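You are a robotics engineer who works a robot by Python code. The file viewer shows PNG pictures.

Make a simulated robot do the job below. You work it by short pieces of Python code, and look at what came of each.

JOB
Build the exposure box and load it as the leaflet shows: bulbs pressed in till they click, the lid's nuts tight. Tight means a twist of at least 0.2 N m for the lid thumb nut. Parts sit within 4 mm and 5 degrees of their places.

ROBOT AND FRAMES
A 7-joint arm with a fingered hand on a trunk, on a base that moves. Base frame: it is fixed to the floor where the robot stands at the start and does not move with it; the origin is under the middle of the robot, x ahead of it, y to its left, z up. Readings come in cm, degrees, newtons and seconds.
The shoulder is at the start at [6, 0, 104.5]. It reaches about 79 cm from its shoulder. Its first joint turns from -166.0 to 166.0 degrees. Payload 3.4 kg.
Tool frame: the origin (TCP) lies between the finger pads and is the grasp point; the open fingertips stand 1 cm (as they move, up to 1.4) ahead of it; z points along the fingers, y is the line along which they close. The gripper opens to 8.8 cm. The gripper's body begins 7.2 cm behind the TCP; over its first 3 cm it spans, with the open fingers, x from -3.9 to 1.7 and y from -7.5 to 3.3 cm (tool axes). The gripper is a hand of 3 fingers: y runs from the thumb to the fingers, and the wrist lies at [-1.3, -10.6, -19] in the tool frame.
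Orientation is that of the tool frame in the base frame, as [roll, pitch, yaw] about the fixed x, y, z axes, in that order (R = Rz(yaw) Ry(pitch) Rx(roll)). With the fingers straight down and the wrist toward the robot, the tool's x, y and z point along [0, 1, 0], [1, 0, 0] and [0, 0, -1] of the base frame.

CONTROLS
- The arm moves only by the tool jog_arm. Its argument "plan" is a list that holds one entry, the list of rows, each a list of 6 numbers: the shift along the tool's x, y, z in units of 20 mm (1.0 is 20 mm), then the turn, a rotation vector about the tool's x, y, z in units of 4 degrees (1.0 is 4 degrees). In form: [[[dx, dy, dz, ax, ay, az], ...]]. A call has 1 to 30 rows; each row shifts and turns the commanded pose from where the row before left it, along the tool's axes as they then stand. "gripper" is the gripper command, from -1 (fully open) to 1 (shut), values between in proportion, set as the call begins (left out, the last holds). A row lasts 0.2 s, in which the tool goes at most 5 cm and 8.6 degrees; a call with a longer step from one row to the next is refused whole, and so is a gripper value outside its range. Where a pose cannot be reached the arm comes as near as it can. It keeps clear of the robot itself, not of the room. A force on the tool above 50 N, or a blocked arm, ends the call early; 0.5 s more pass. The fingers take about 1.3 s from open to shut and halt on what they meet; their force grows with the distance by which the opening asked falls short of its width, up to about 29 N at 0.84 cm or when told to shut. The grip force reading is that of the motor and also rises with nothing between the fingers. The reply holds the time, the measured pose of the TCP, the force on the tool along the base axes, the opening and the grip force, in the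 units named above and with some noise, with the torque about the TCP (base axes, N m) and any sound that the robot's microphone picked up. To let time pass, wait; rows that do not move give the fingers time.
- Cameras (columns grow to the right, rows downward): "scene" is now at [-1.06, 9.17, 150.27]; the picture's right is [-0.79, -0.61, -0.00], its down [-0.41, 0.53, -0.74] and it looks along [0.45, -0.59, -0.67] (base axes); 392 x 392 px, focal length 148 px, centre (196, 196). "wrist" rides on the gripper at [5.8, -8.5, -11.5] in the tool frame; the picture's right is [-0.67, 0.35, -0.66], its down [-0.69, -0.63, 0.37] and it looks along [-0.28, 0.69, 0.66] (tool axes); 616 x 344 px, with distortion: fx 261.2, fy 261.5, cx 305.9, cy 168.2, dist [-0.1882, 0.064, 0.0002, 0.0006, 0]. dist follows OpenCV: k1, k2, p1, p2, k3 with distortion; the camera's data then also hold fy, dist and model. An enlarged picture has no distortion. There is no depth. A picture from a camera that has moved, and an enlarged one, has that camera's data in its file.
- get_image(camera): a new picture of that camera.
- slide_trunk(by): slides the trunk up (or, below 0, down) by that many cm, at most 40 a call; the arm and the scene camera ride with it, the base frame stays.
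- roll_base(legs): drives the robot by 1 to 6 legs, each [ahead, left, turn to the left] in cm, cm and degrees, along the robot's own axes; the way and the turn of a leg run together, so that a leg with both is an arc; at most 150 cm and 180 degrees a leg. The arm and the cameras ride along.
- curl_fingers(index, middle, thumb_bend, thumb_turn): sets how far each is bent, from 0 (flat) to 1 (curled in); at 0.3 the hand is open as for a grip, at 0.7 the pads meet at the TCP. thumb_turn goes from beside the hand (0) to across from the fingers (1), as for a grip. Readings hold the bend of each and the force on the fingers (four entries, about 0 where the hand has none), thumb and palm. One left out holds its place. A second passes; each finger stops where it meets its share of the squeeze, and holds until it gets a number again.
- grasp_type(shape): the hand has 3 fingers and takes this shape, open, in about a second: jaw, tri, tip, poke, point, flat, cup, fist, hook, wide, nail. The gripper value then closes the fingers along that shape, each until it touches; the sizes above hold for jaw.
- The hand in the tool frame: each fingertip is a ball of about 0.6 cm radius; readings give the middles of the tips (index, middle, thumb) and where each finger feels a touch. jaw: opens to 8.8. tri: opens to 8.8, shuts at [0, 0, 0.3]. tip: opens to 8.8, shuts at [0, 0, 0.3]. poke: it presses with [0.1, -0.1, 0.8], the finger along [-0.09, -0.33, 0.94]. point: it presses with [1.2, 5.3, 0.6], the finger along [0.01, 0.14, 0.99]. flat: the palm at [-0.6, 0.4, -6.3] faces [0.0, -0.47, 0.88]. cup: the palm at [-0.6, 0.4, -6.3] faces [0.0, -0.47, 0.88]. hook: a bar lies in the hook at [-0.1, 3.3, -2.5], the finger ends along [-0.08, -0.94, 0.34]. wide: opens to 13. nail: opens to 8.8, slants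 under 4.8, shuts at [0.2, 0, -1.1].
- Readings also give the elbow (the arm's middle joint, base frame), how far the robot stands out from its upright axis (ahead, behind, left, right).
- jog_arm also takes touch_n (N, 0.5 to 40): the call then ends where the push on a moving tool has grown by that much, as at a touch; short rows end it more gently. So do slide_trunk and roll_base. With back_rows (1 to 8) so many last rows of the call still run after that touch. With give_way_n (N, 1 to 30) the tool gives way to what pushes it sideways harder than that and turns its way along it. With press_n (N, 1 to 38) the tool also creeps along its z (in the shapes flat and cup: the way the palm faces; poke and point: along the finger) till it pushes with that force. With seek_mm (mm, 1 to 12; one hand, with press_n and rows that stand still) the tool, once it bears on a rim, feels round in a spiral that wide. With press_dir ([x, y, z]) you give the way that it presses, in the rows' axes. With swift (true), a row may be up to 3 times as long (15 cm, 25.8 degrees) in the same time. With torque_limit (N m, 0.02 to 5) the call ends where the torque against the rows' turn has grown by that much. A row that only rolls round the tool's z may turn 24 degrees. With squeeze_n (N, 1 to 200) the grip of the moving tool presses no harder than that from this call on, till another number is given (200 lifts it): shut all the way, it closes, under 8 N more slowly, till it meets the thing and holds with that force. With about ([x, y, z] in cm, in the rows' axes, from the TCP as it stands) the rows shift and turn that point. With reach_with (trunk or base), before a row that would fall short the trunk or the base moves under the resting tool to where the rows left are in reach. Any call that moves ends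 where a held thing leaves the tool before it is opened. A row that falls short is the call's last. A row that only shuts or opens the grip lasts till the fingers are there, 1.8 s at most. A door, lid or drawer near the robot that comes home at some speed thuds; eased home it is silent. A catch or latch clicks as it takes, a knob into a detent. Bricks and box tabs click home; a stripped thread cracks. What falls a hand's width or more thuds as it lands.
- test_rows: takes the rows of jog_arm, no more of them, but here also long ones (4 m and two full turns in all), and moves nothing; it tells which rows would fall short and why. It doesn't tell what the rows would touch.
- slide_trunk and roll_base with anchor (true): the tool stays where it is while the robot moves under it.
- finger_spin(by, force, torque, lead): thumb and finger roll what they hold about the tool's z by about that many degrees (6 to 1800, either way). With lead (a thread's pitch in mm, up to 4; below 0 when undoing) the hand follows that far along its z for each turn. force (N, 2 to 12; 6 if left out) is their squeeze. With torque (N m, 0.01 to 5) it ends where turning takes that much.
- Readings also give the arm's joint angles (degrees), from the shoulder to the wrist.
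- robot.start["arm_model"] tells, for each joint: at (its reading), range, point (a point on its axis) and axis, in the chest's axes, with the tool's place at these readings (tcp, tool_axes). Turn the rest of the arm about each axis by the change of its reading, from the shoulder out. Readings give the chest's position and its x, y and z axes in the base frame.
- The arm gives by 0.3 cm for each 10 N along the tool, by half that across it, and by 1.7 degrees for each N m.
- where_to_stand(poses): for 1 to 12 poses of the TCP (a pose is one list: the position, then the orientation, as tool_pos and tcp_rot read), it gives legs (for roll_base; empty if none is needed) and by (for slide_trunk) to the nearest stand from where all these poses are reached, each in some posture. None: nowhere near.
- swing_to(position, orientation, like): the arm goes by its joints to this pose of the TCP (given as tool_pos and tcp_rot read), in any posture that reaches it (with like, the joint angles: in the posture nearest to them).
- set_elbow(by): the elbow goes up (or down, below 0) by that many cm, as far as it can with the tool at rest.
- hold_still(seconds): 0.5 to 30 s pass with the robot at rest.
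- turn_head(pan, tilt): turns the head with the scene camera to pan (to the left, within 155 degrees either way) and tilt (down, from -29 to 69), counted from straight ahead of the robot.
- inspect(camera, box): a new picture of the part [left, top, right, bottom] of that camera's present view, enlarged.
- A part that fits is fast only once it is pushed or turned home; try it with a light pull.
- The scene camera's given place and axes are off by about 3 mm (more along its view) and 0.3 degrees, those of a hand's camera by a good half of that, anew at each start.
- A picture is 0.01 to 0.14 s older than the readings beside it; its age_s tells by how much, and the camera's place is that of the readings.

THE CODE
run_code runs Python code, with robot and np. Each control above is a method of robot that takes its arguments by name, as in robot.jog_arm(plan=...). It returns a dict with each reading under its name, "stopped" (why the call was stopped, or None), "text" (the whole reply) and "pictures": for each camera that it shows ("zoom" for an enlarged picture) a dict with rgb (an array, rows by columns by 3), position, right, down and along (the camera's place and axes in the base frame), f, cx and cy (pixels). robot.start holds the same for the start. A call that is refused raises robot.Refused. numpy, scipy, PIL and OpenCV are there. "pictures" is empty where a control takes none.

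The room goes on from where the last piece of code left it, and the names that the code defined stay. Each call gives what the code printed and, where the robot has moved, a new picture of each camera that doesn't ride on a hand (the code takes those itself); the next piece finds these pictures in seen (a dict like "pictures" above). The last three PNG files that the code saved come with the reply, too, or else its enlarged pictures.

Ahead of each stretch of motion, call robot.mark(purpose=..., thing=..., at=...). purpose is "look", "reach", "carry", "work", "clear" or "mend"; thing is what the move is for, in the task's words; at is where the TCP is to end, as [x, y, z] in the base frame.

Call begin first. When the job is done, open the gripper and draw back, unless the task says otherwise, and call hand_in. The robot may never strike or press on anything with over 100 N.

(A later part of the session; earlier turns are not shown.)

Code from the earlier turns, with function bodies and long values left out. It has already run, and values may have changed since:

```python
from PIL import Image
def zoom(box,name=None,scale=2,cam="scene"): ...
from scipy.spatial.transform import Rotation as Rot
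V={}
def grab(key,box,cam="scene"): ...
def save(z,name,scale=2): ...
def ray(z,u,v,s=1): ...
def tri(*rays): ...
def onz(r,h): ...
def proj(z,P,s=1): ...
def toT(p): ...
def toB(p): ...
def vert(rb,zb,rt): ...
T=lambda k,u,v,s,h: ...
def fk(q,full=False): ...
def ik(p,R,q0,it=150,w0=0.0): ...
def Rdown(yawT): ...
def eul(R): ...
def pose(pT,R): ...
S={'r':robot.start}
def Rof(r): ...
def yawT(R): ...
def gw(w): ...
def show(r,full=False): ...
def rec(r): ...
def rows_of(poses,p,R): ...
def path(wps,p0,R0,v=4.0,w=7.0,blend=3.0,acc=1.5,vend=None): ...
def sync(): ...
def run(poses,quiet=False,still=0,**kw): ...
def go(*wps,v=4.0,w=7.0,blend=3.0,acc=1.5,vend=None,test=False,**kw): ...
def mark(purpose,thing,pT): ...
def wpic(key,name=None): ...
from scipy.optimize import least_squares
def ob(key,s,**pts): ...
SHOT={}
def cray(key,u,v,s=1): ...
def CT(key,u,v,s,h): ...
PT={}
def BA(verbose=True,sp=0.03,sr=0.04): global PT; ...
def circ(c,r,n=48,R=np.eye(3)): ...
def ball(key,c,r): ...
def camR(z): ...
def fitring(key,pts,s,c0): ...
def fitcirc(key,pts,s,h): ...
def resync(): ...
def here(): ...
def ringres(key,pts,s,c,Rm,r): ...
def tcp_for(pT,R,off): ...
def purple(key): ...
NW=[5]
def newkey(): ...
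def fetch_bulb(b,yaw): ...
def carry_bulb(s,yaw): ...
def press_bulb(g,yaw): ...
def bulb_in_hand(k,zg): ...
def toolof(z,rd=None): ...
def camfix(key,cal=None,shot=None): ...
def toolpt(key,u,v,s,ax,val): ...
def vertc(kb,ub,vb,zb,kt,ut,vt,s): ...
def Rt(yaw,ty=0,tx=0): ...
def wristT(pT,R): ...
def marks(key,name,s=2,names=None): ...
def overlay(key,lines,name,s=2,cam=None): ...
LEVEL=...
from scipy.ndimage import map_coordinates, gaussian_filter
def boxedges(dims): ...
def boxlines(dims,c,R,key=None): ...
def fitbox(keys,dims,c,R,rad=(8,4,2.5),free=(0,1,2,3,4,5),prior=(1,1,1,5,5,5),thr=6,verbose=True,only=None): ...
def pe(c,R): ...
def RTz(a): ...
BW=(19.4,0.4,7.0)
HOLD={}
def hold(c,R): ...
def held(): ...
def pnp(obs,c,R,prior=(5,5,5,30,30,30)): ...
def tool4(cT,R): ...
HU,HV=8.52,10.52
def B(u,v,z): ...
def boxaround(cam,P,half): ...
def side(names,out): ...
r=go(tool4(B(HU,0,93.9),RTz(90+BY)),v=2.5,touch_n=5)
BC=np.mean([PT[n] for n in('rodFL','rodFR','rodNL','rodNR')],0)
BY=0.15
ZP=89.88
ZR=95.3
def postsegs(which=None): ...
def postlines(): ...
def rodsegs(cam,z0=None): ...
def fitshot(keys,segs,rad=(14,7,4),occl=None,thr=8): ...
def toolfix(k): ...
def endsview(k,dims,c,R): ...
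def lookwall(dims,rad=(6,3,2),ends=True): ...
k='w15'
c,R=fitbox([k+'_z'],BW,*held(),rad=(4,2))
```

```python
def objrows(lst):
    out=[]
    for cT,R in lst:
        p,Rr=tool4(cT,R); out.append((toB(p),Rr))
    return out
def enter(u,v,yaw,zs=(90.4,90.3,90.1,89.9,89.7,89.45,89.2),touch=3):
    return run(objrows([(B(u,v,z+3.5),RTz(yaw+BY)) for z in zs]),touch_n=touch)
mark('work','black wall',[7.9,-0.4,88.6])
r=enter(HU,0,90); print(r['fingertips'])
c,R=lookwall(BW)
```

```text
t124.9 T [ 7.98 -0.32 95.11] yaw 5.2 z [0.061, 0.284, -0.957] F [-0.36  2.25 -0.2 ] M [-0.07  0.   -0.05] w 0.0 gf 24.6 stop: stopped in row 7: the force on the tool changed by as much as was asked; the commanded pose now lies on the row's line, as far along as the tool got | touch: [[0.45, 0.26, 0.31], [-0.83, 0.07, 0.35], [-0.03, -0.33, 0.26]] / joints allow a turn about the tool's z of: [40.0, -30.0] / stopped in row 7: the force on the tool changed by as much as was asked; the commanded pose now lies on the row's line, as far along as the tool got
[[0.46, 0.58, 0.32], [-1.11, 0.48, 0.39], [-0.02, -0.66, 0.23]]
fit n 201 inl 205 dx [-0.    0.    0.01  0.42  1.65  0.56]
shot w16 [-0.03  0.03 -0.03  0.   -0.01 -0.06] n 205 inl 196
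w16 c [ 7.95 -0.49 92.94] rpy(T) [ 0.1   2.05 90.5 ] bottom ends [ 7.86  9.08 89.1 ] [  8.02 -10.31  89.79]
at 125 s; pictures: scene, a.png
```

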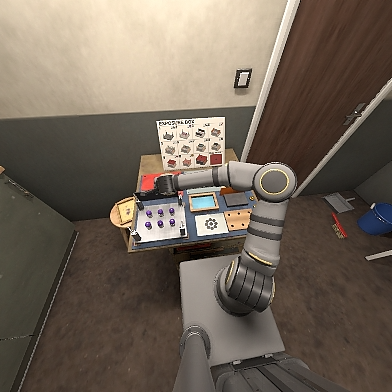

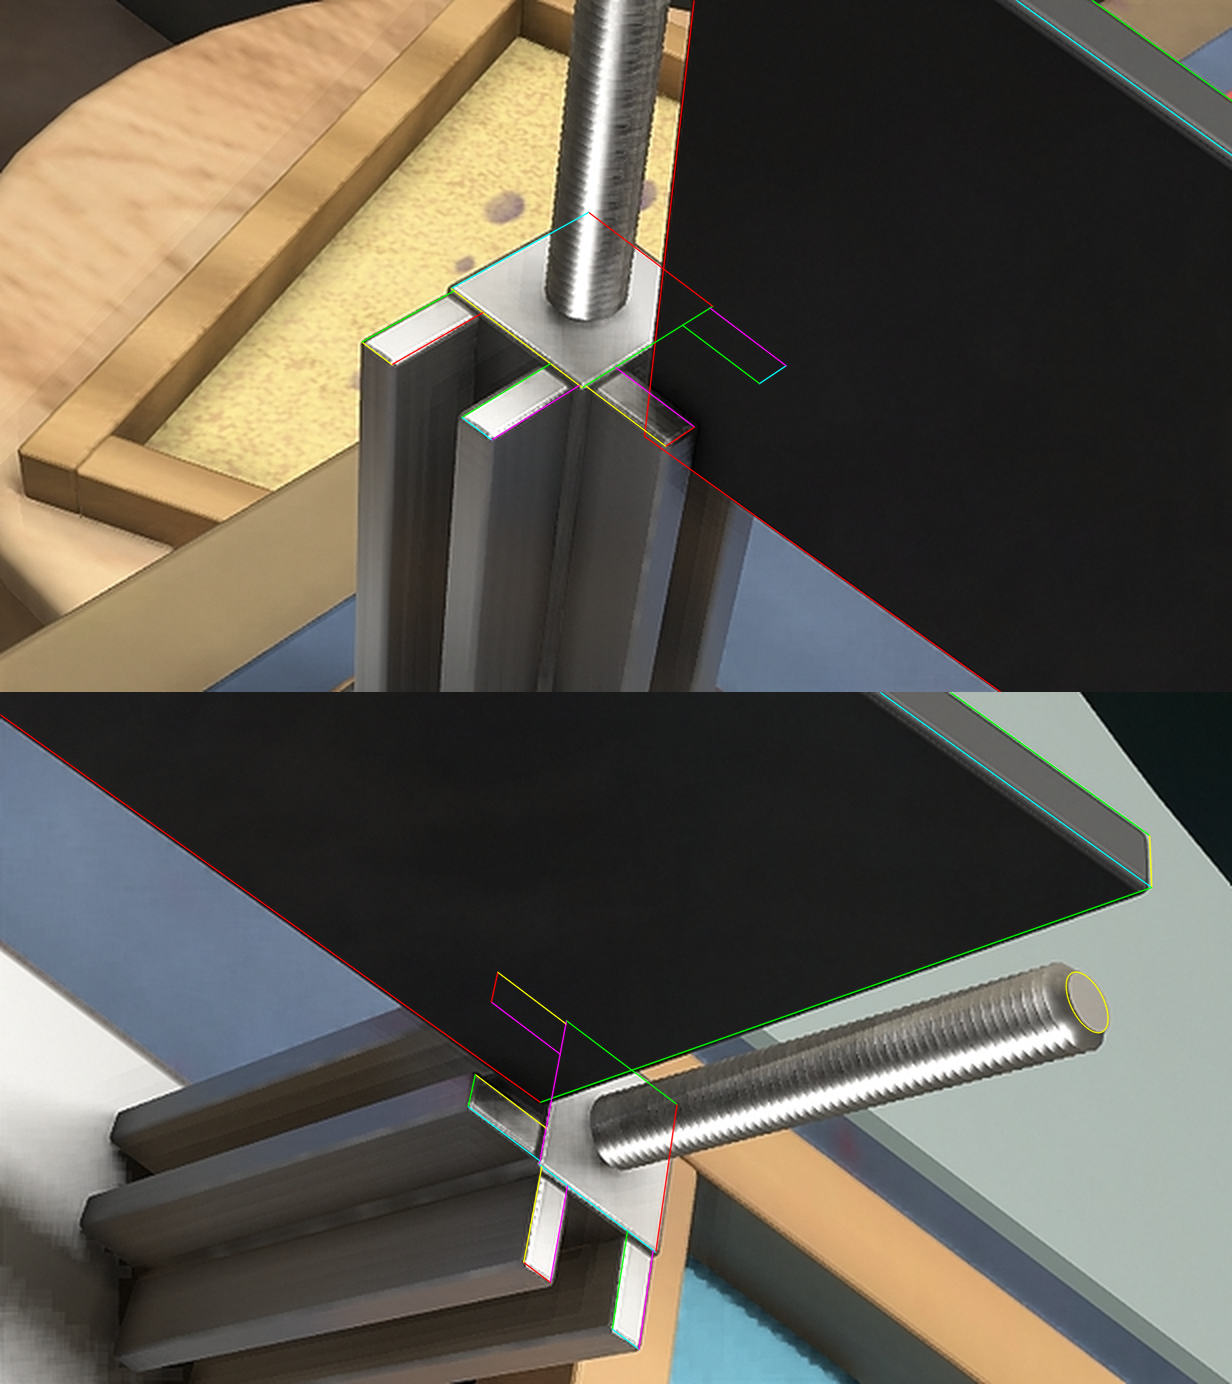

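```python
r=run(objrows([(B(HU,0.08,z+3.5),Rot.from_matrix(RTz(90+BY)@Rot.from_euler('y',a,degrees=True).as_matrix()).as_matrix()) for z,a in [(89.35,1.5),(89.1,0.7),(88.8,0),(88.4,0),(88.0,0)]]),touch_n=5)
c,R=lookwall(BW)
```

```text
t126.4 T [ 7.96 -0.2  94.91] yaw 5.2 z [0.059, 0.312, -0.948] F [-0.17  2.56  1.2 ] M [-0.05  0.03 -0.01] w 0.0 gf 25.0 stop: stopped in row 5: the force on the tool changed by as much as was asked; the commanded pose now lies on the row's line, as far along as the tool got | touch: [[0.54, 0.29, 0.28], [-0.99, 0.13, 0.28], [-0.16, -0.28, 0.26]] / joints allow a turn about the tool's z of: [40.0, -30.0] / stopped in row 5: the force on the tool changed by as much as was asked; the commanded pose now lies on the row's line, as far along as the tool got
fit n 196 inl 202 dx [-0.13  0.02  0.   -0.21  3.2  -0.23]
shot w17 [-0.11  0.02  0.02  0.   -0.01 -0.07] n 203 inl 193
w17 c [ 7.94 -0.41 92.69] rpy(T) [-0.06  3.5  90.34] bottom ends [ 7.89  9.06 88.61] [  8.   -10.3   89.79]
at 126 s; pictures: scene, a.png
```

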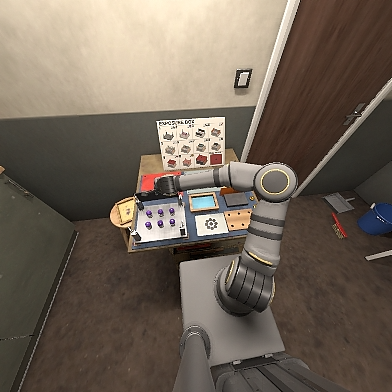

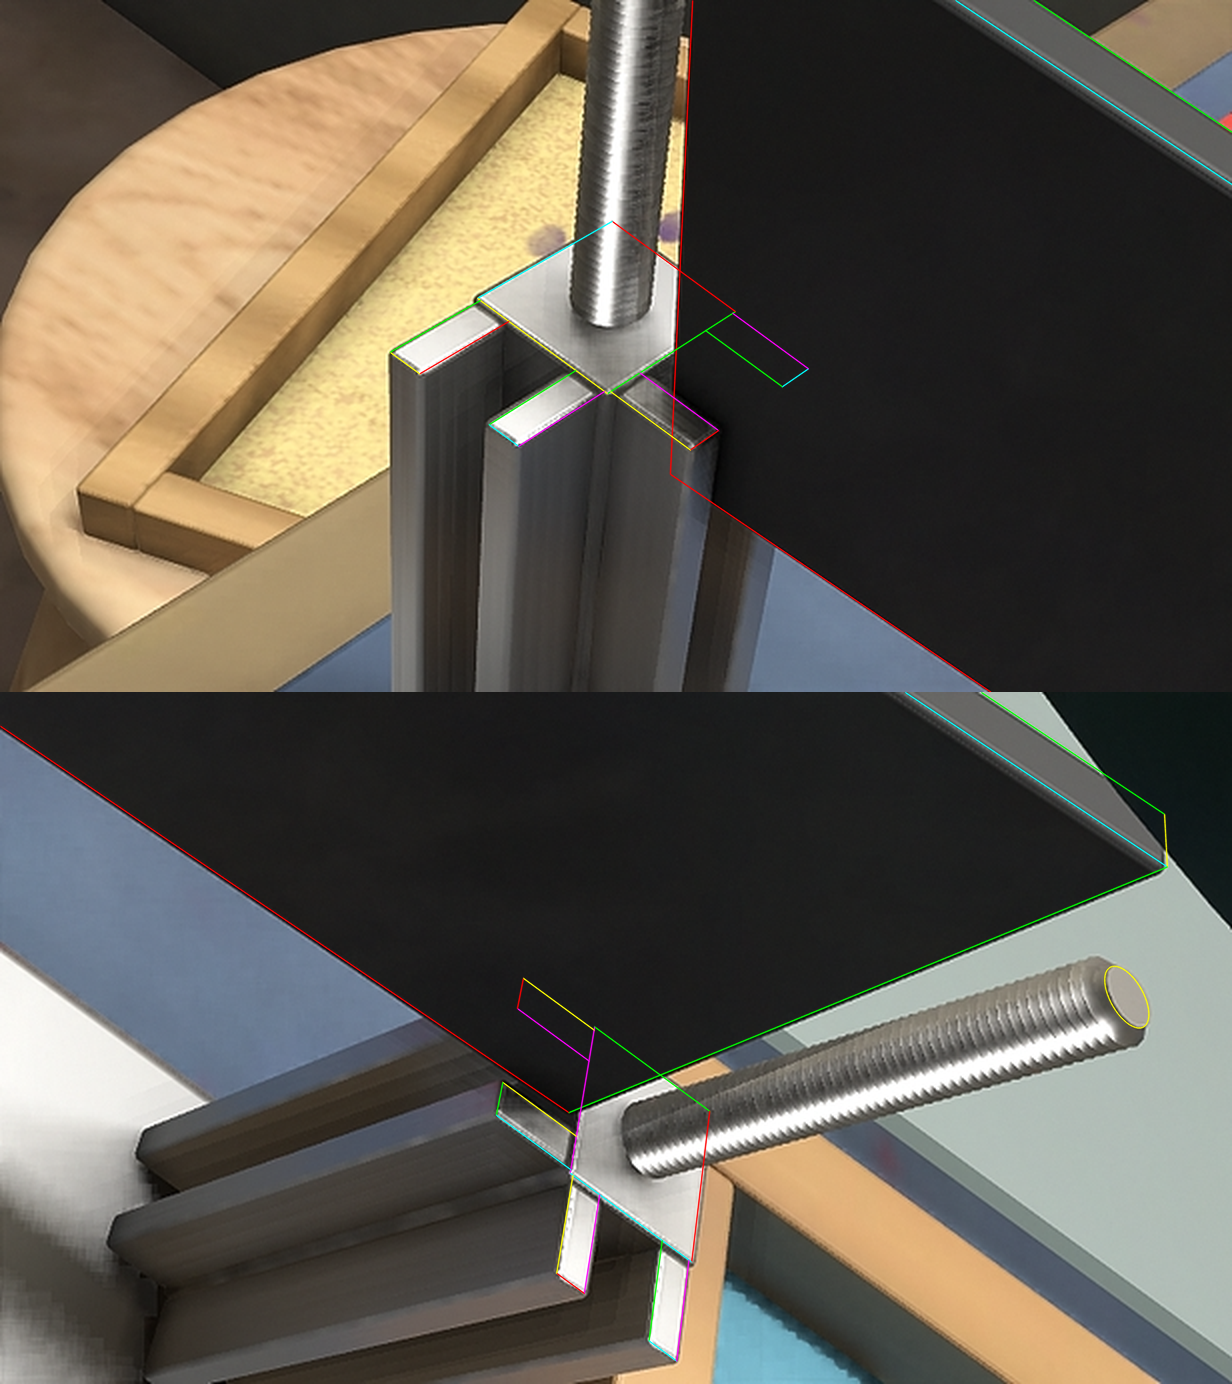

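```python
def Rp(yaw,a): return RTz(yaw+BY)@Rot.from_euler('y',a,degrees=True).as_matrix()
r=run(objrows([(B(HU,dv,z+3.5),Rp(90,a)) for dv,z,a in [(0.16,89.45,2.2),(0.13,89.7,0.8),(0.1,89.85,-0.3),(0.1,89.8,-0.3),(0.1,89.5,-0.3),(0.08,89.2,-0.3),(0.06,88.9,-0.3),(0.05,88.6,-0.3)]]),touch_n=6)
c,R=lookwall(BW)
```

```text
t128.6 T [ 7.94 -0.31 94.93] yaw 4.4 z [0.063, 0.378, -0.924] F [-0.3   5.02  1.8 ] M [-0.07  0.03 -0.04] w 0.0 gf 24.8 stop: stopped in row 8: the force on the tool changed by as much as was asked; the commanded pose now lies on the row's line, as far along as the tool got | touch: [[0.48, 0.28, 0.32], [-0.9, 0.17, 0.23], [-0.02, -0.32, 0.26]] / joints allow a turn about the tool's z of: [50.0, -30.0] / stopped in row 8: the force on the tool changed by as much as was asked; the commanded pose now lies on the row's line, as far along as the tool got
fit n 192 inl 196 dx [-0.01 -0.01  0.05 -0.47  3.04  0.45]
shot w18 [-0.05  0.09 -0.01 -0.   -0.01 -0.06] n 201 inl 188
w18 c [ 7.9  -0.45 92.84] rpy(T) [-0.55  2.49 90.4 ] bottom ends [ 7.87  9.09 88.92] [  8.   -10.29  89.76]
at 129 s; pictures: scene, a.png
```

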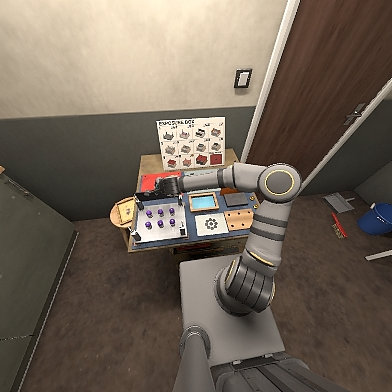

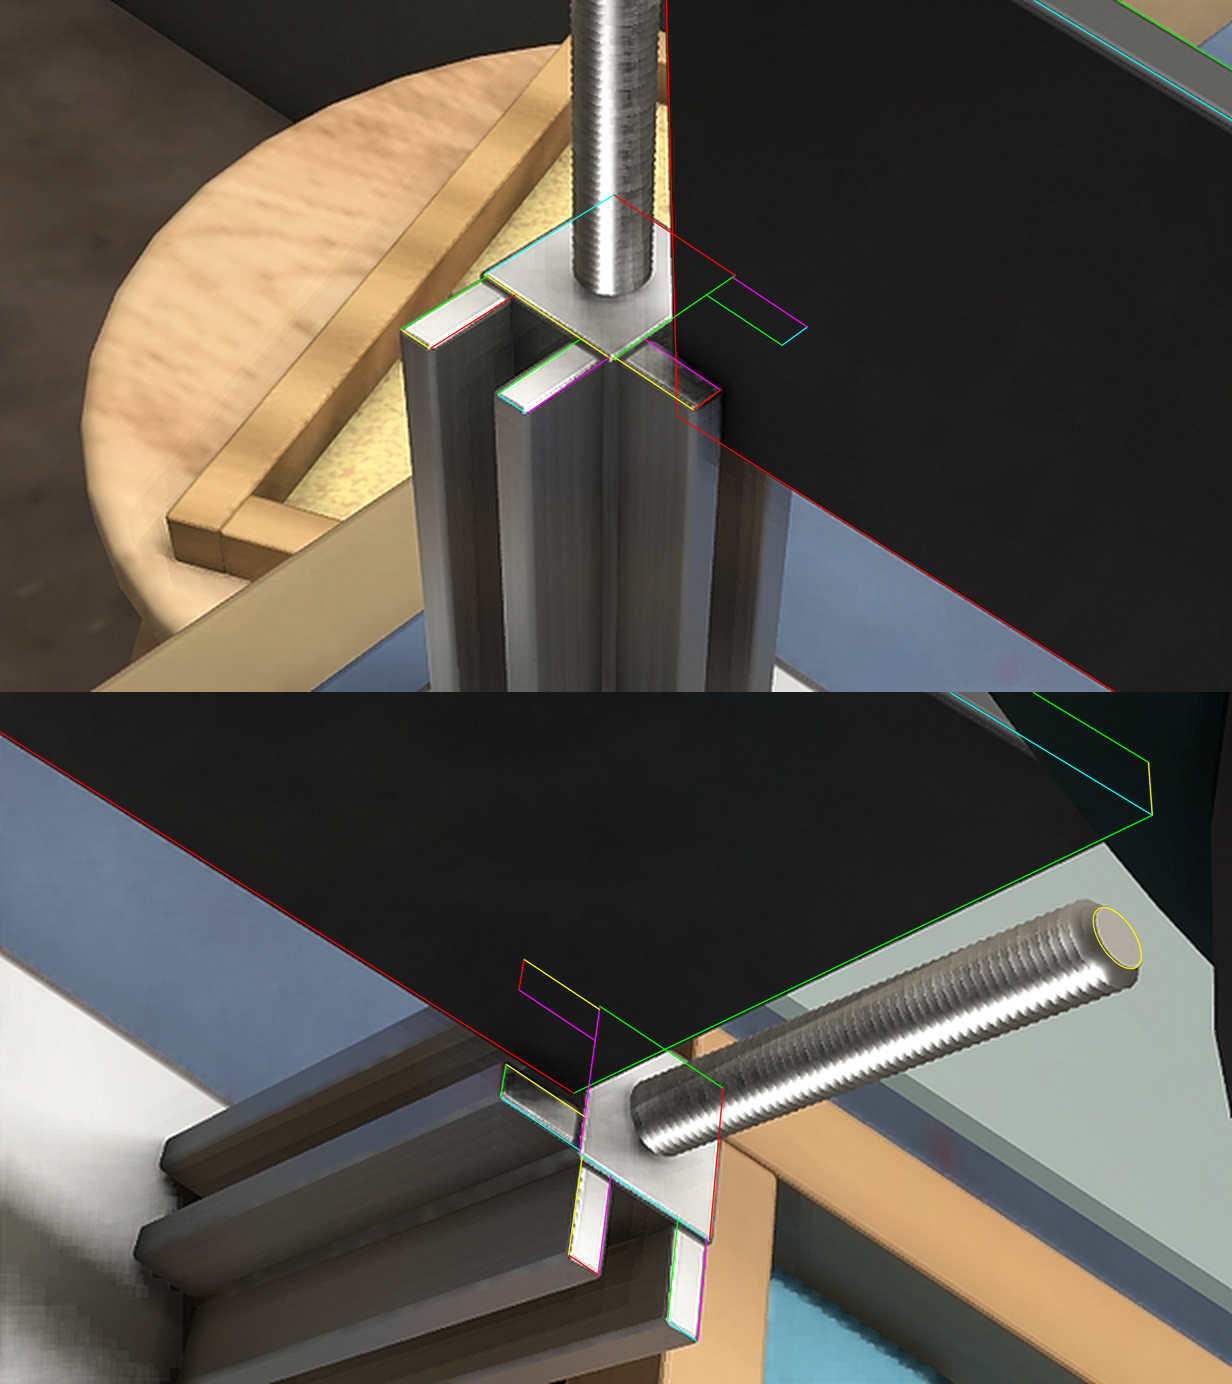

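```python
BW=(19.48,0.4,7.0); OW=(15.48,0.4,7.0)
mark('mend','black wall',[7.9,-0.2,95.3])
r=run(objrows([(B(HU,dv,z+3.5),Rp(90,a)) for dv,z,a in [(0.36,89.4,2.5),(0.36,89.55,1.7),(0.30,89.7,0.9),(0.27,89.8,0.2)]]),still=2)
print(r.get('mean force'))
c,R=lookwall(BW)
```

```text
t129.9 T [ 7.89 -0.43 95.33] yaw 3.7 z [0.057, 0.416, -0.907] F [-1.08 -0.27 -1.1 ] M [ 0.01  0.03 -0.04] w 0.0 gf 25.0 stop: None | mean force: [-0.41, -0.02, -0.8] / touch: [[0.49, 0.27, 0.28], [-0.81, 0.09, 0.27], [-0.05, -0.27, 0.3]] / joints allow a turn about the tool's z of: [60.0, -30.0]
[-0.41, -0.02, -0.8]
fit n 129 inl 121 dx [ 0.77  0.1   0.11 -0.53  1.36 -4.06]
shot w19 [ 0.    0.    0.01 -0.   -0.   -0.  ] n 223 inl 213
w19 c [ 7.85  0.31 93.33] rpy(T) [-0.64  1.4  85.84] bottom ends [ 8.59  9.93 89.6 ] [ 7.17 -9.49 90.07]
at 130 s; pictures: scene, a.png
```

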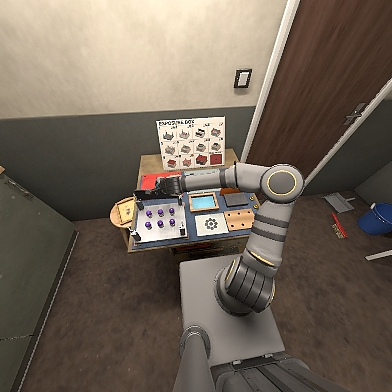

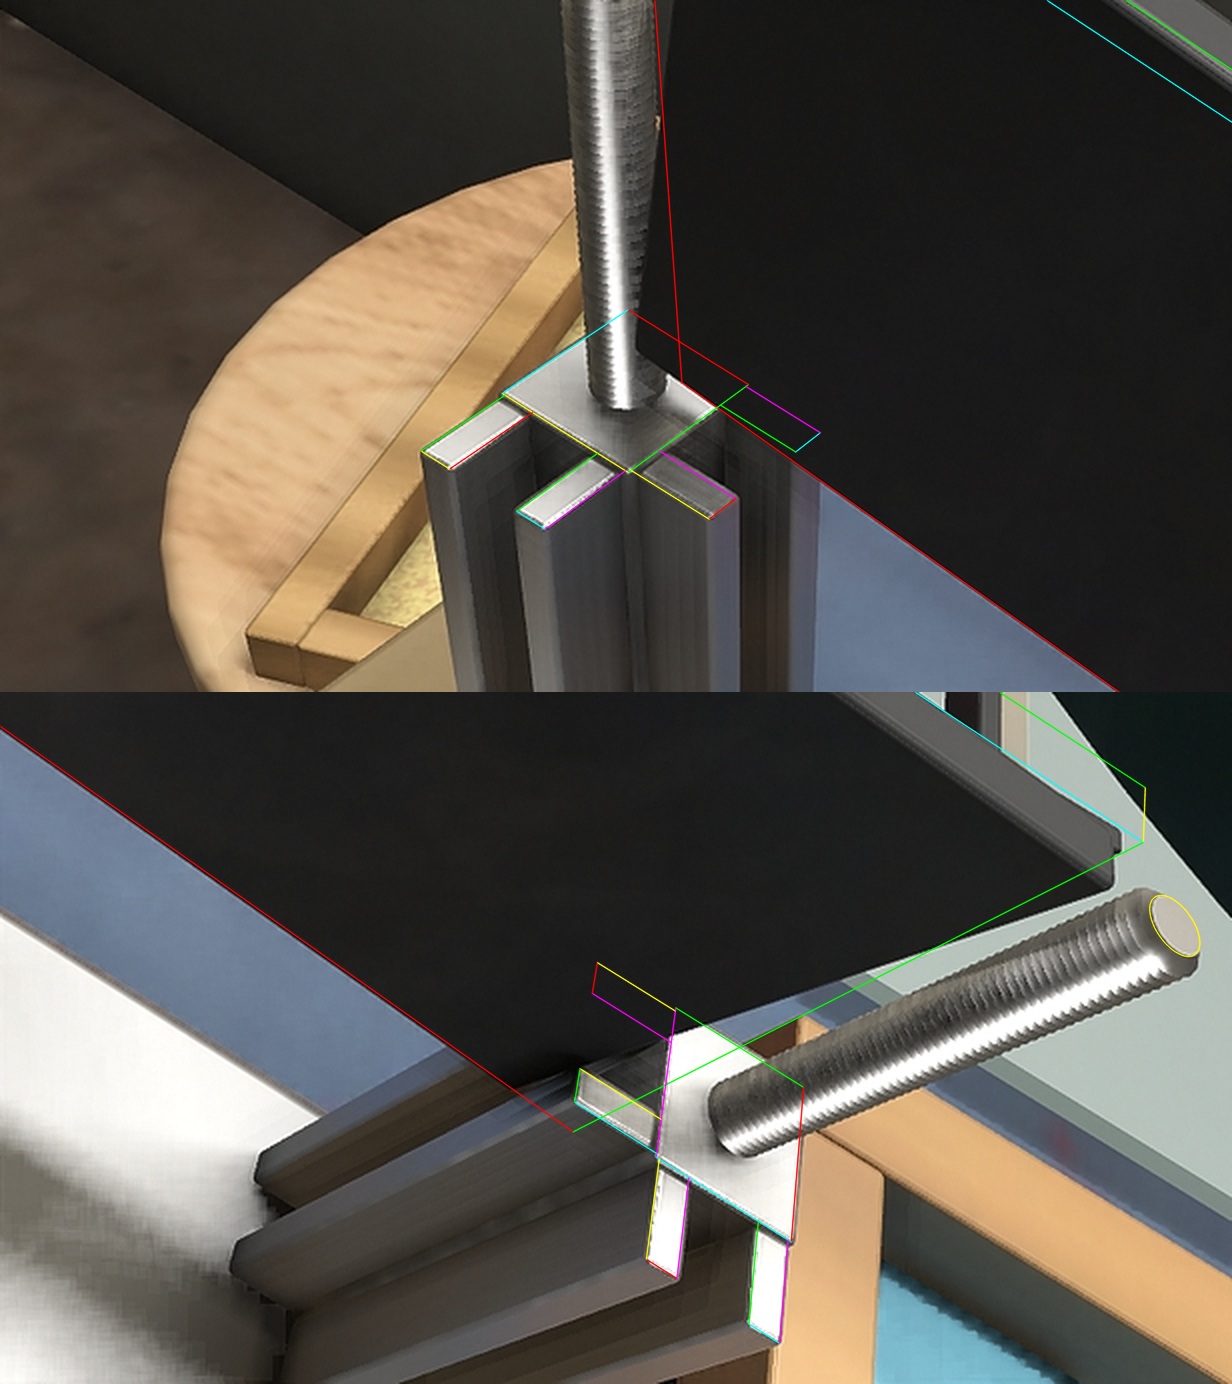

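```python
save(V['w19_z'],'a.png'); z=grab('s19_z',[125,160,195,230]); save(z,'b.png',3); print(S['r']['fingertips'])
```

```text
[[0.48, 0.4, 0.27], [-0.89, 0.51, 0.4], [-0.18, -0.53, 0.2]]
at 130 s; pictures: a.png, b.png
```

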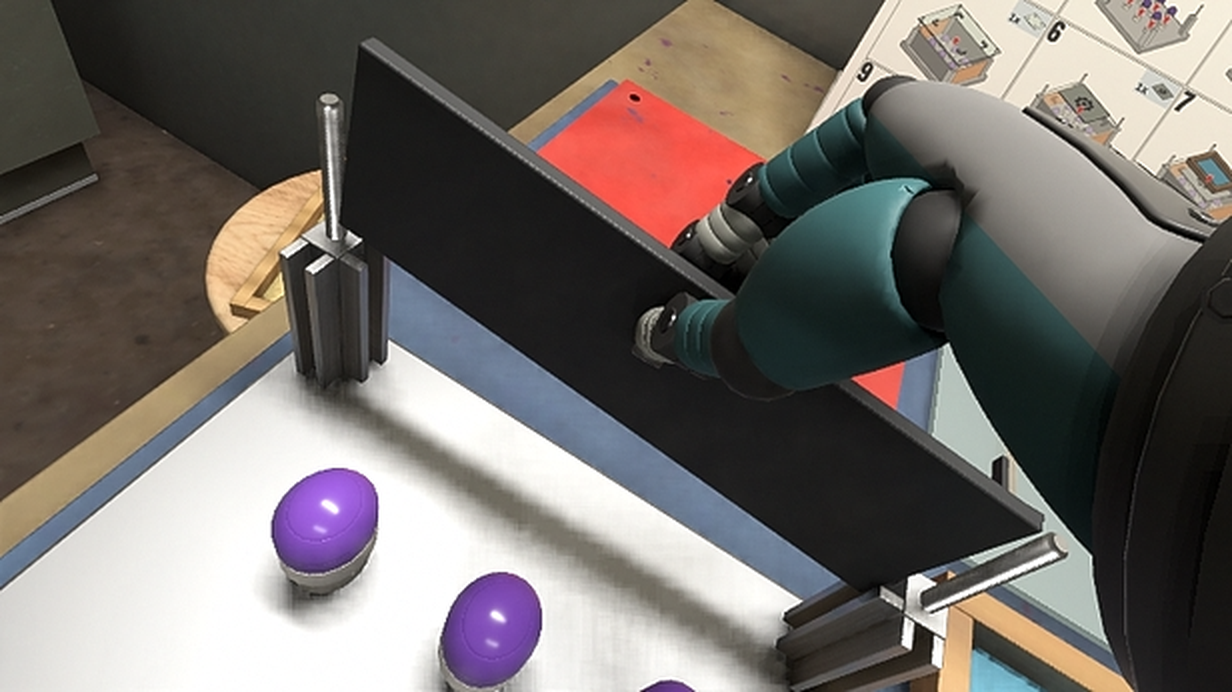

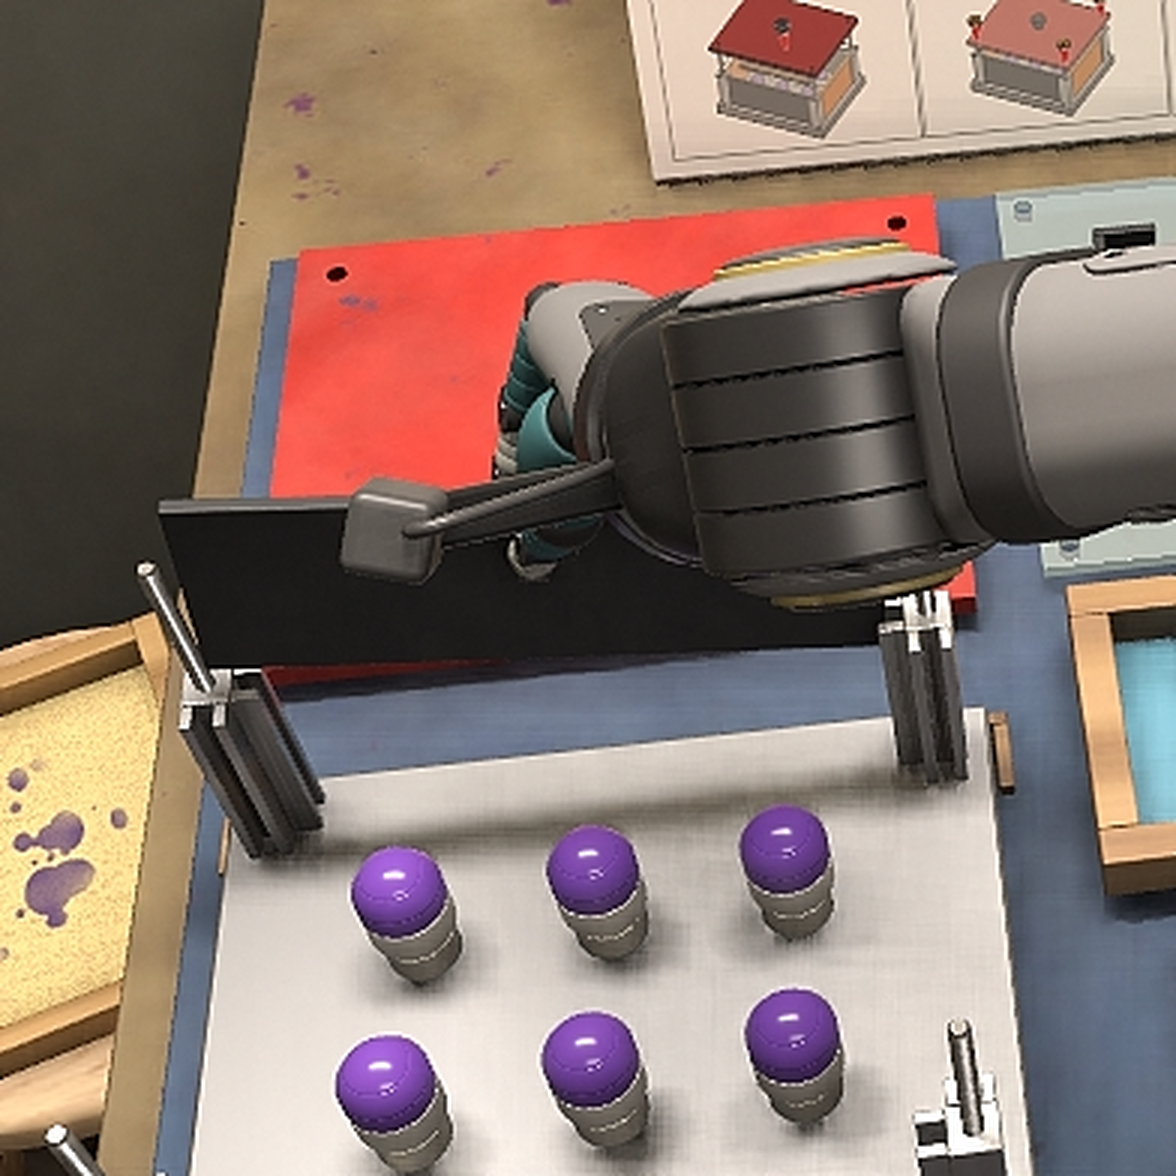

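```python
L2=BW[0]/2
c,R=pnp([('w19_z',360,44,2,[L2,.2,3.5]),('w19_z',338,222,2,[L2,.2,-3.5]),('w19_z',1040,530,2,[-L2,.2,3.5]),('s19_z',161,515,3,[L2,.2,3.5])],toB([7.9,-0.3,93.4]),Rp(90,-5),prior=(1,1,1,3,10,3)); print(pe(c,R))
c,R=fitbox(['w19_z'],BW,c,R,rad=(4,2)); hold(c,R); print(pe(c,R),toT(c+R@[L2,0,-3.5]),toT(c+R@[-L2,0,-3.5])); print(HOLD['c'],Rot.from_matrix(HOLD['R']).as_euler('xyz',degrees=True))
overlay('w19_z',boxlines(BW,c,R,'w19_z'),'a.png'); overlay('s19_z',boxlines(BW,c,R,'s19_z'),'b.png',3)
```

```text
pnp res 0.48
c [ 8.06 -0.39 93.06] rpy(T) [-0.77 -7.67 91.27]
fit n 194 inl 199 dx [ 0.08  0.07  0.06  0.85  1.05 -0.97]
c [ 7.98 -0.33 93.13] rpy(T) [ 0.21 -6.62 90.29] [ 7.92  9.75 90.78] [ 8.02 -9.6  88.53]
[-0.81 -0.14  2.02] [-176.2   -17.94    4.26]
at 130 s; pictures: a.png, b.png
```

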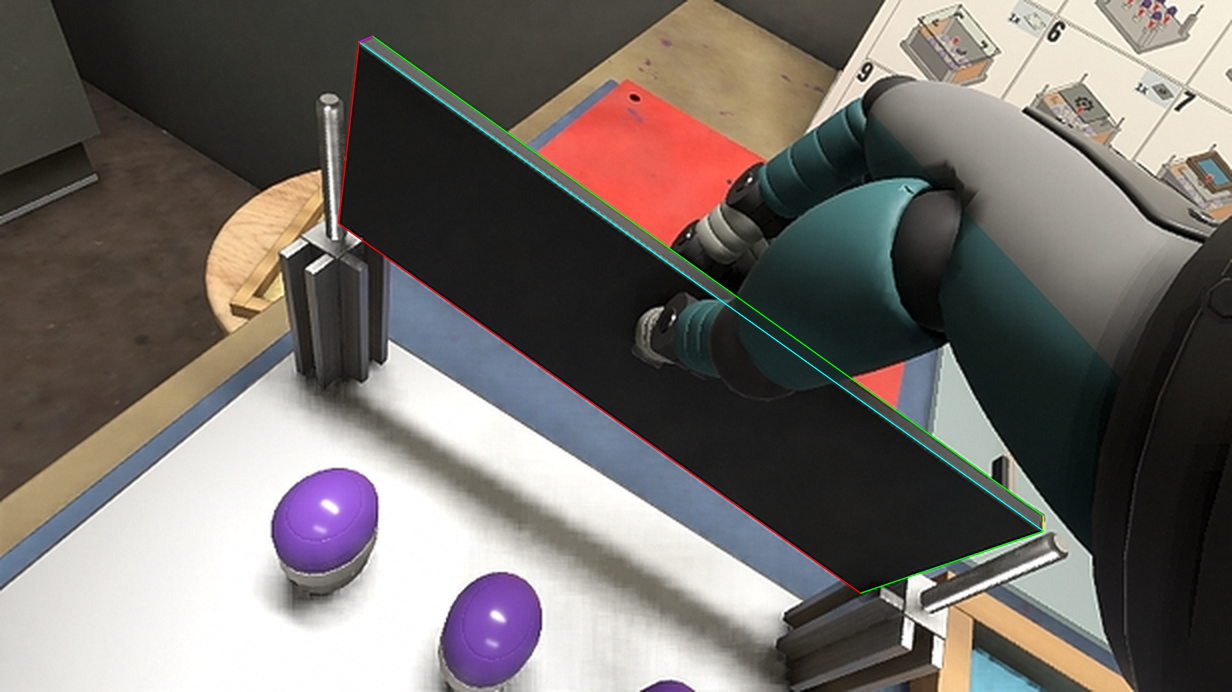

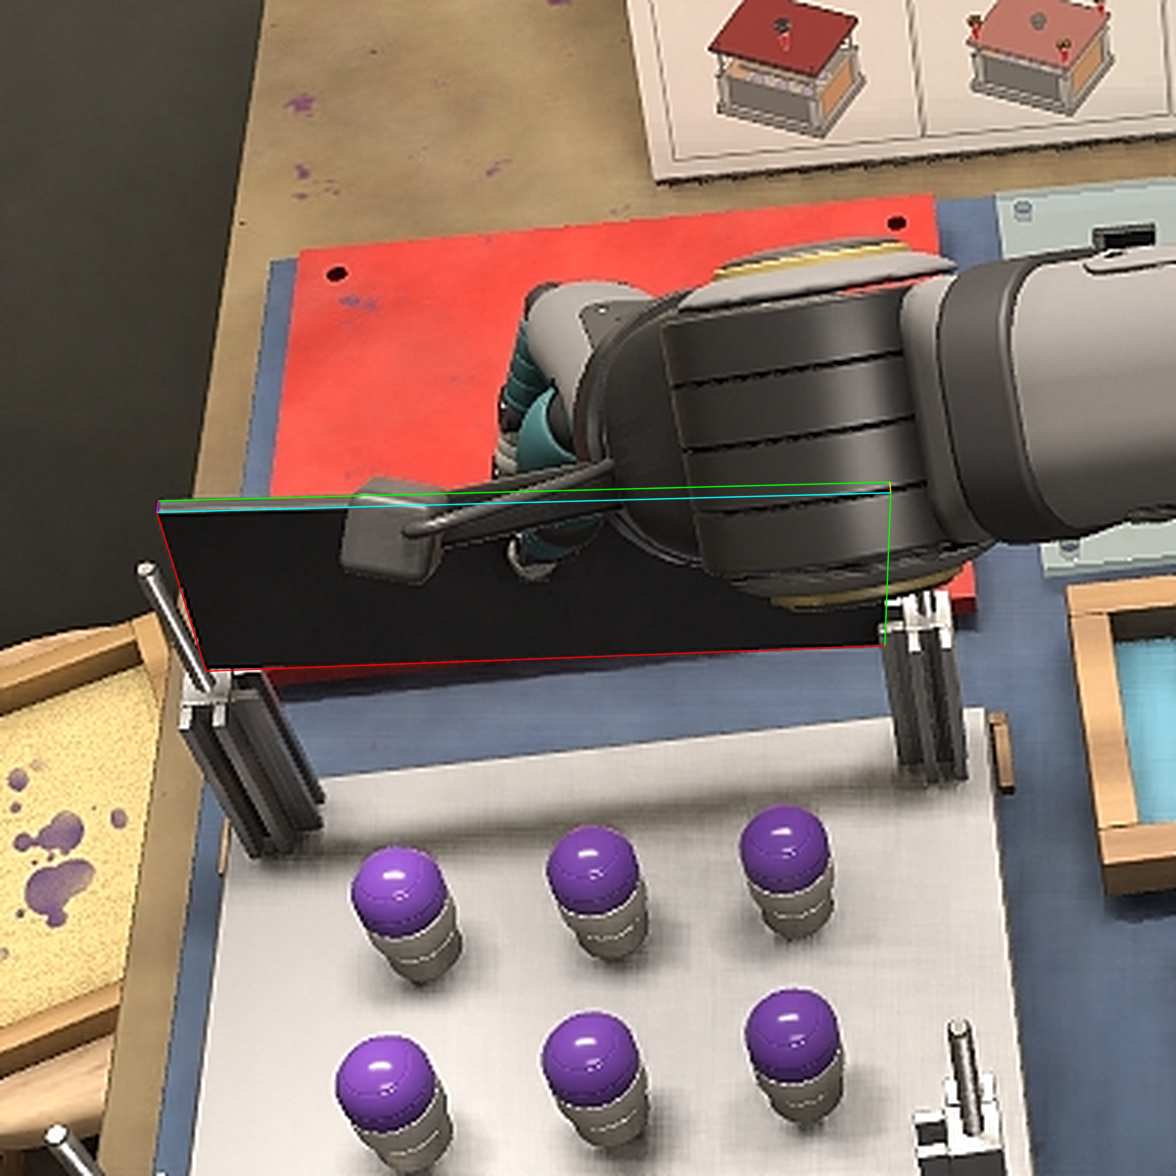

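```python
r=run(objrows([(B(HU,dv,z+3.5),Rp(90,a)) for dv,z,a in [(0.12,89.7,-5),(0.06,89.75,-3.2),(0.0,89.8,-1.8),(0.0,89.83,-1.2)]]),still=1)
c,R=lookwall(BW); print(B(HU,0,0),HOLD['c'],Rot.from_matrix(HOLD['R']).as_euler('xyz',degrees=True))
```

```text
t131.2 T [ 7.93 -0.39 95.58] yaw 4.0 z [0.058, 0.327, -0.943] F [-0.32 -0.26 -1.3 ] M [ 0.02  0.04 -0.04] w 0.0 gf 24.5 stop: None | touch: [[0.54, 0.25, 0.32], [-0.76, 0.16, 0.26], [-0.11, -0.26, 0.27]] / joints allow a turn about the tool's z of: [50.0, -30.0]
fit n 196 inl 201 dx [ 0.04  0.   -0.    0.18 -1.33  0.65]
shot w20 [-0.11  0.01 -0.05  0.   -0.01 -0.03] n 211 inl 194
w20 c [ 7.93 -0.39 93.35] rpy(T) [ 0.4  -2.49 90.72] bottom ends [ 7.78  9.49 90.28] [ 8.02 -9.97 89.43]
[ 7.92 -0.5   0.  ] [-0.77 -0.14  2.04] [-175.85  -16.57    3.68]
at 131 s; pictures: scene, a.png
```

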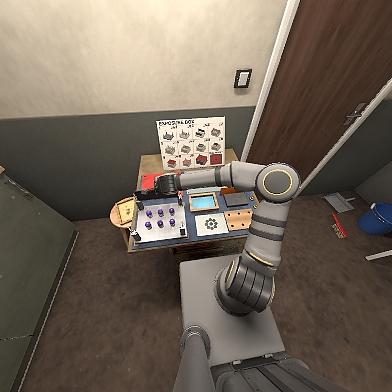

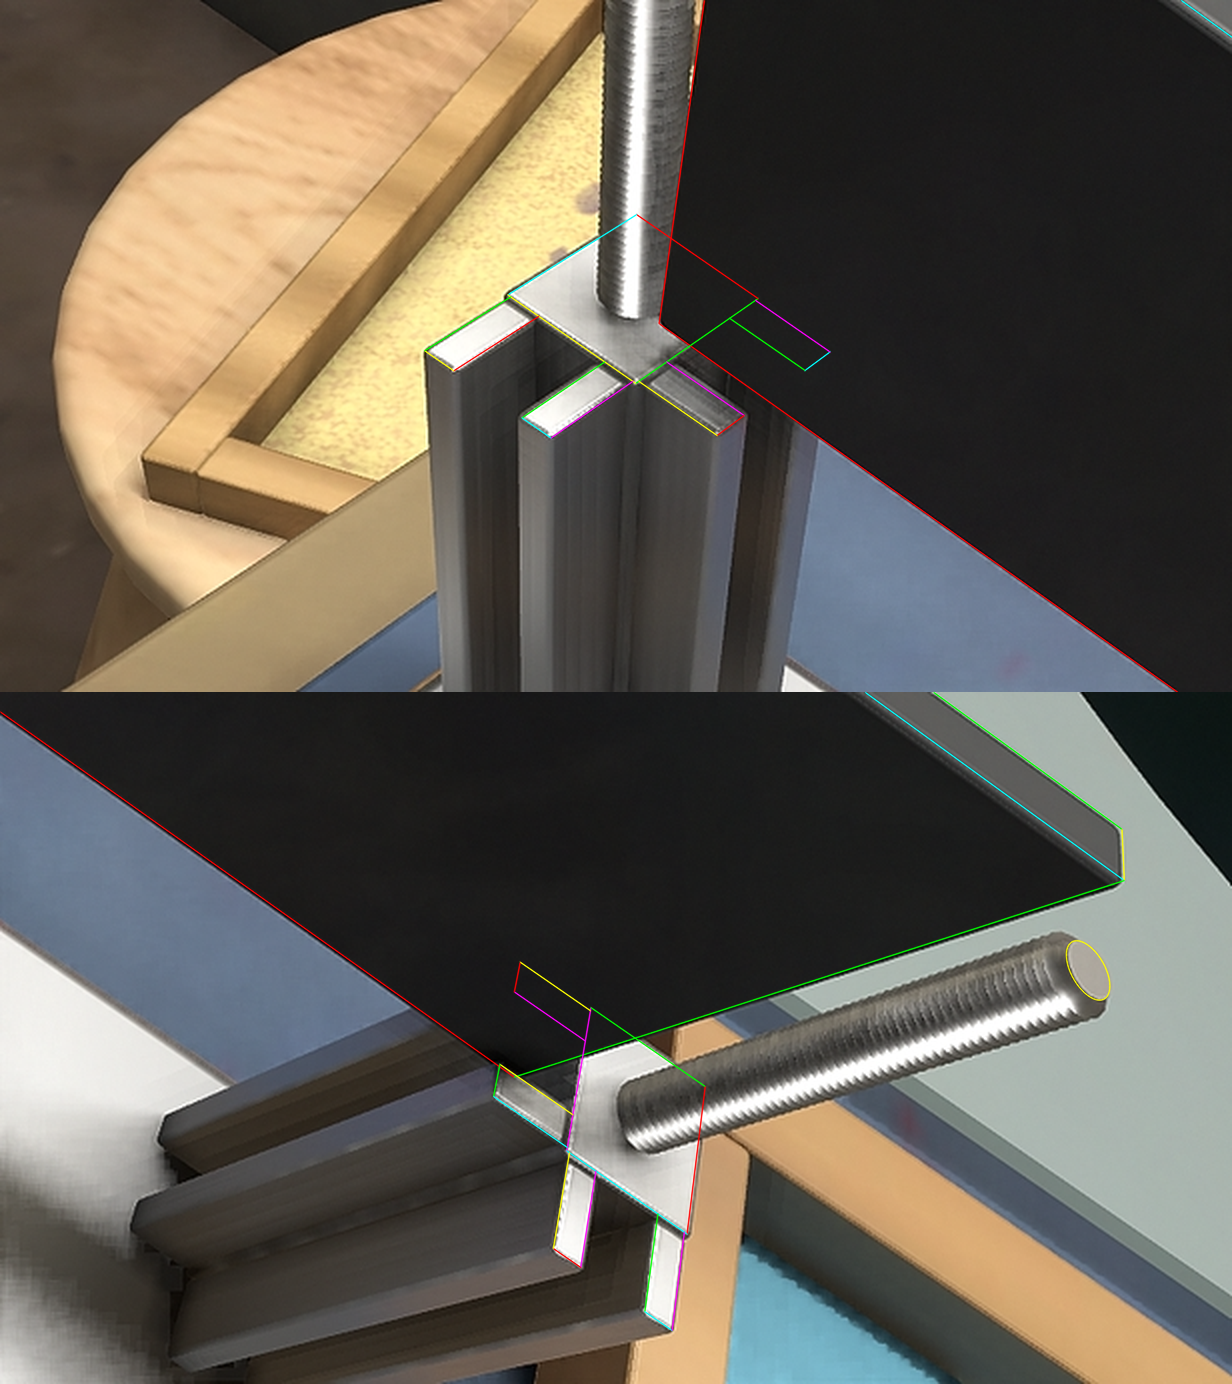

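```python
mark('work','black wall',[7.9,-0.4,88.6])
r=run(objrows([(B(HU,dv,z+3.5),Rp(90,a)) for dv,z,a in [(-0.03,89.85,-1.4),(-0.05,89.83,-0.8),(-0.05,89.8,-0.6),(-0.05,89.55,-0.5),(-0.04,89.3,-0.3),(-0.03,89.0,-0.1),(-0.02,88.7,0)]]),touch_n=3)
c,R=lookwall(BW,rad=(9,4,2)); print(B(HU,0,0),HOLD['c'],Rot.from_matrix(HOLD['R']).as_euler('xyz',degrees=True))
```

```text
t133.0 T [ 7.96 -0.3  94.6 ] yaw 3.8 z [0.07, 0.285, -0.956] F [ 1.34 -0.05 -0.1 ] M [-0.05 -0.02 -0.06] w 0.0 gf 24.7 stop: None | touch: [[0.46, 0.31, 0.3], [-0.79, 0.2, 0.29], [-0.05, -0.3, 0.33]] / joints allow a turn about the tool's z of: [40.0, -30.0]
fit n 189 inl 188 dx [-0.18 -0.05  0.04 -1.58  6.73  0.91]
shot w21 [-0.05  0.1   0.01 -0.   -0.01 -0.02] n 210 inl 194
w21 c [ 7.99 -0.69 92.34] rpy(T) [-1.63  6.82 90.99] bottom ends [ 7.93  8.57 87.71] [  8.27 -10.77  90.02]
[ 7.92 -0.5   0.  ] [-0.94 -0.09  1.95] [-176.95  -23.23    2.26]
at 133 s; pictures: scene, a.png
```

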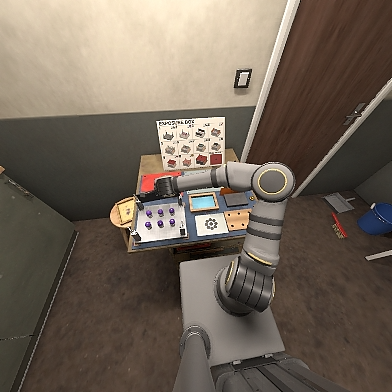

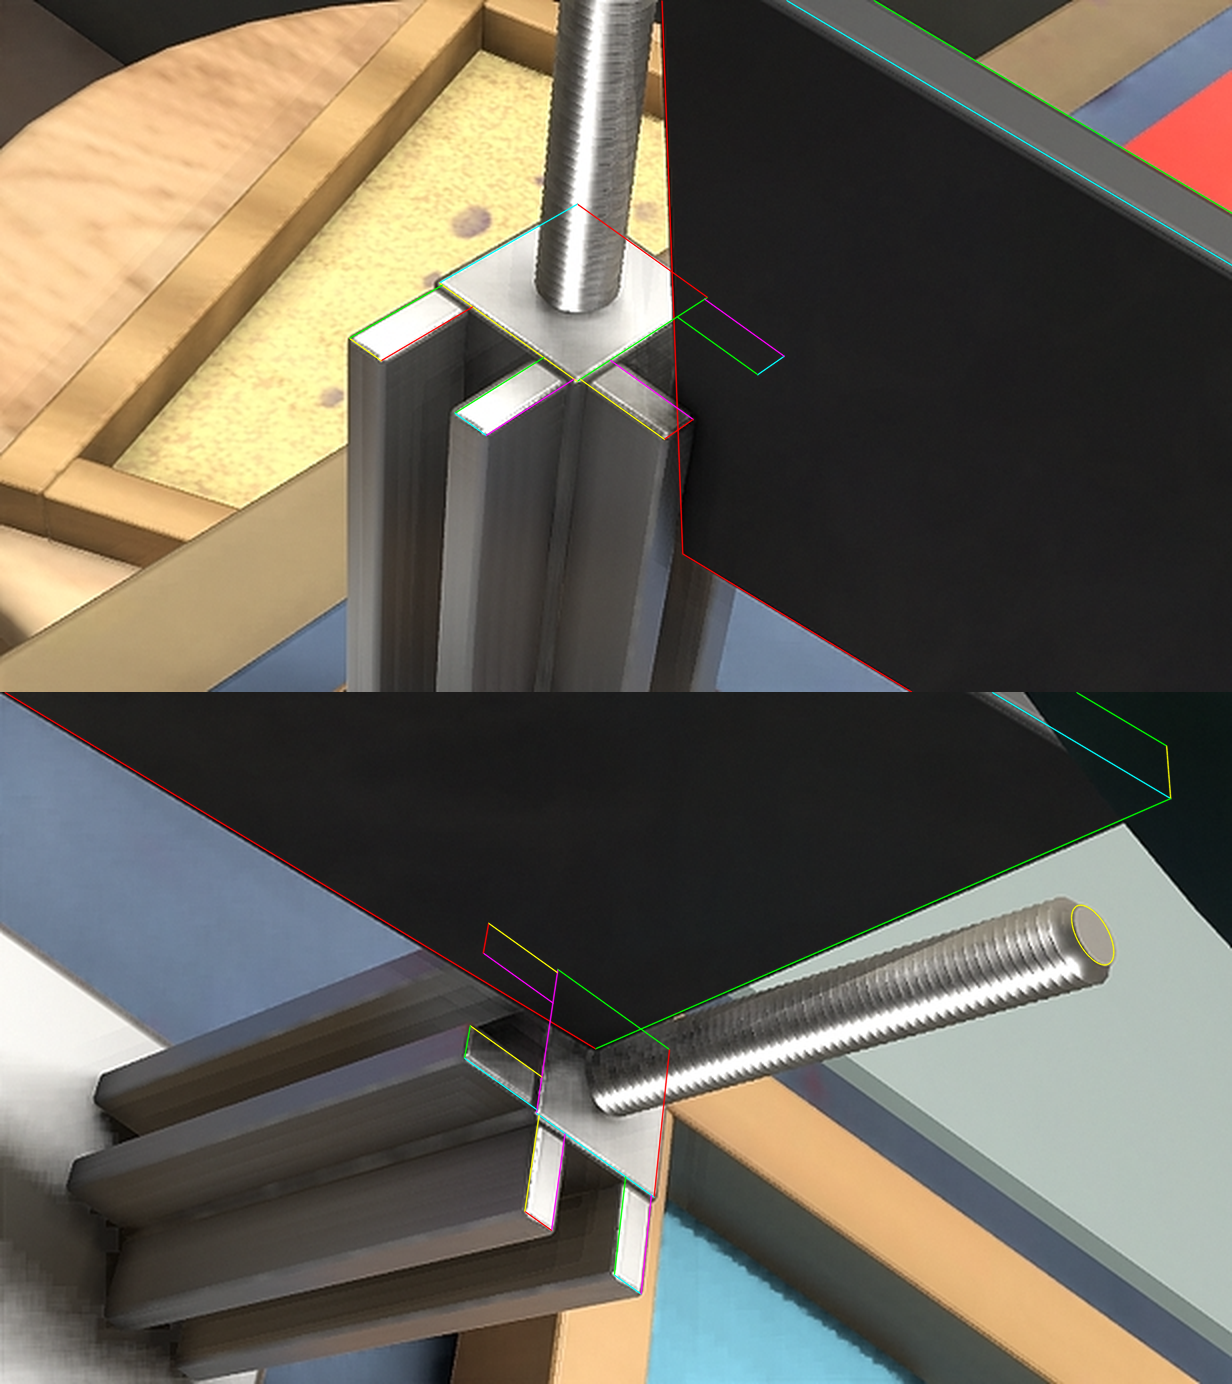

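```python
HOLD['c']=np.array([-0.78,-0.12,2.02]); HOLD['R']=Rot.from_euler('xyz',[-176.3,-17.0,2.6],degrees=True).as_matrix()
mark('mend','black wall',[7.9,-0.3,95.3])
r=run(objrows([(B(HU,dv,z+3.5),Rp(90+dy,0)) for dv,z,dy in [(0.05,89.15,0.5),(0.1,89.5,0.2),(0.13,89.6,-0.1),(0.14,89.6,-0.4)]]),still=1)
c,R=lookwall(BW,rad=(9,4,2)); print(B(HU,0,0),HOLD['c'],Rot.from_matrix(HOLD['R']).as_euler('xyz',degrees=True))
```

```text
t134.3 T [ 7.92 -0.18 95.19] yaw 2.3 z [0.063, 0.298, -0.953] F [ 0.26 -0.1  -0.7 ] M [-0.01  0.   -0.03] w 0.0 gf 24.7 stop: None | touch: [[0.43, 0.23, 0.29], [-0.81, 0.2, 0.34], [-0.11, -0.37, 0.33]] / joints allow a turn about the tool's z of: [40.0, -40.0]
fit n 202 inl 206 dx [-0.01 -0.02 -0.01 -0.25  0.81  0.39]
shot w22 [-0.07  0.02 -0.02  0.   -0.01 -0.19] n 212 inl 193
w22 c [ 7.94 -0.38 92.98] rpy(T) [-0.27  0.61 90.38] bottom ends [ 7.89  9.32 89.37] [  8.02 -10.15  89.58]
[ 7.92 -0.5   0.  ] [-0.79 -0.11  2.03] [-176.41  -17.78    2.14]
at 134 s; pictures: scene, a.png
```

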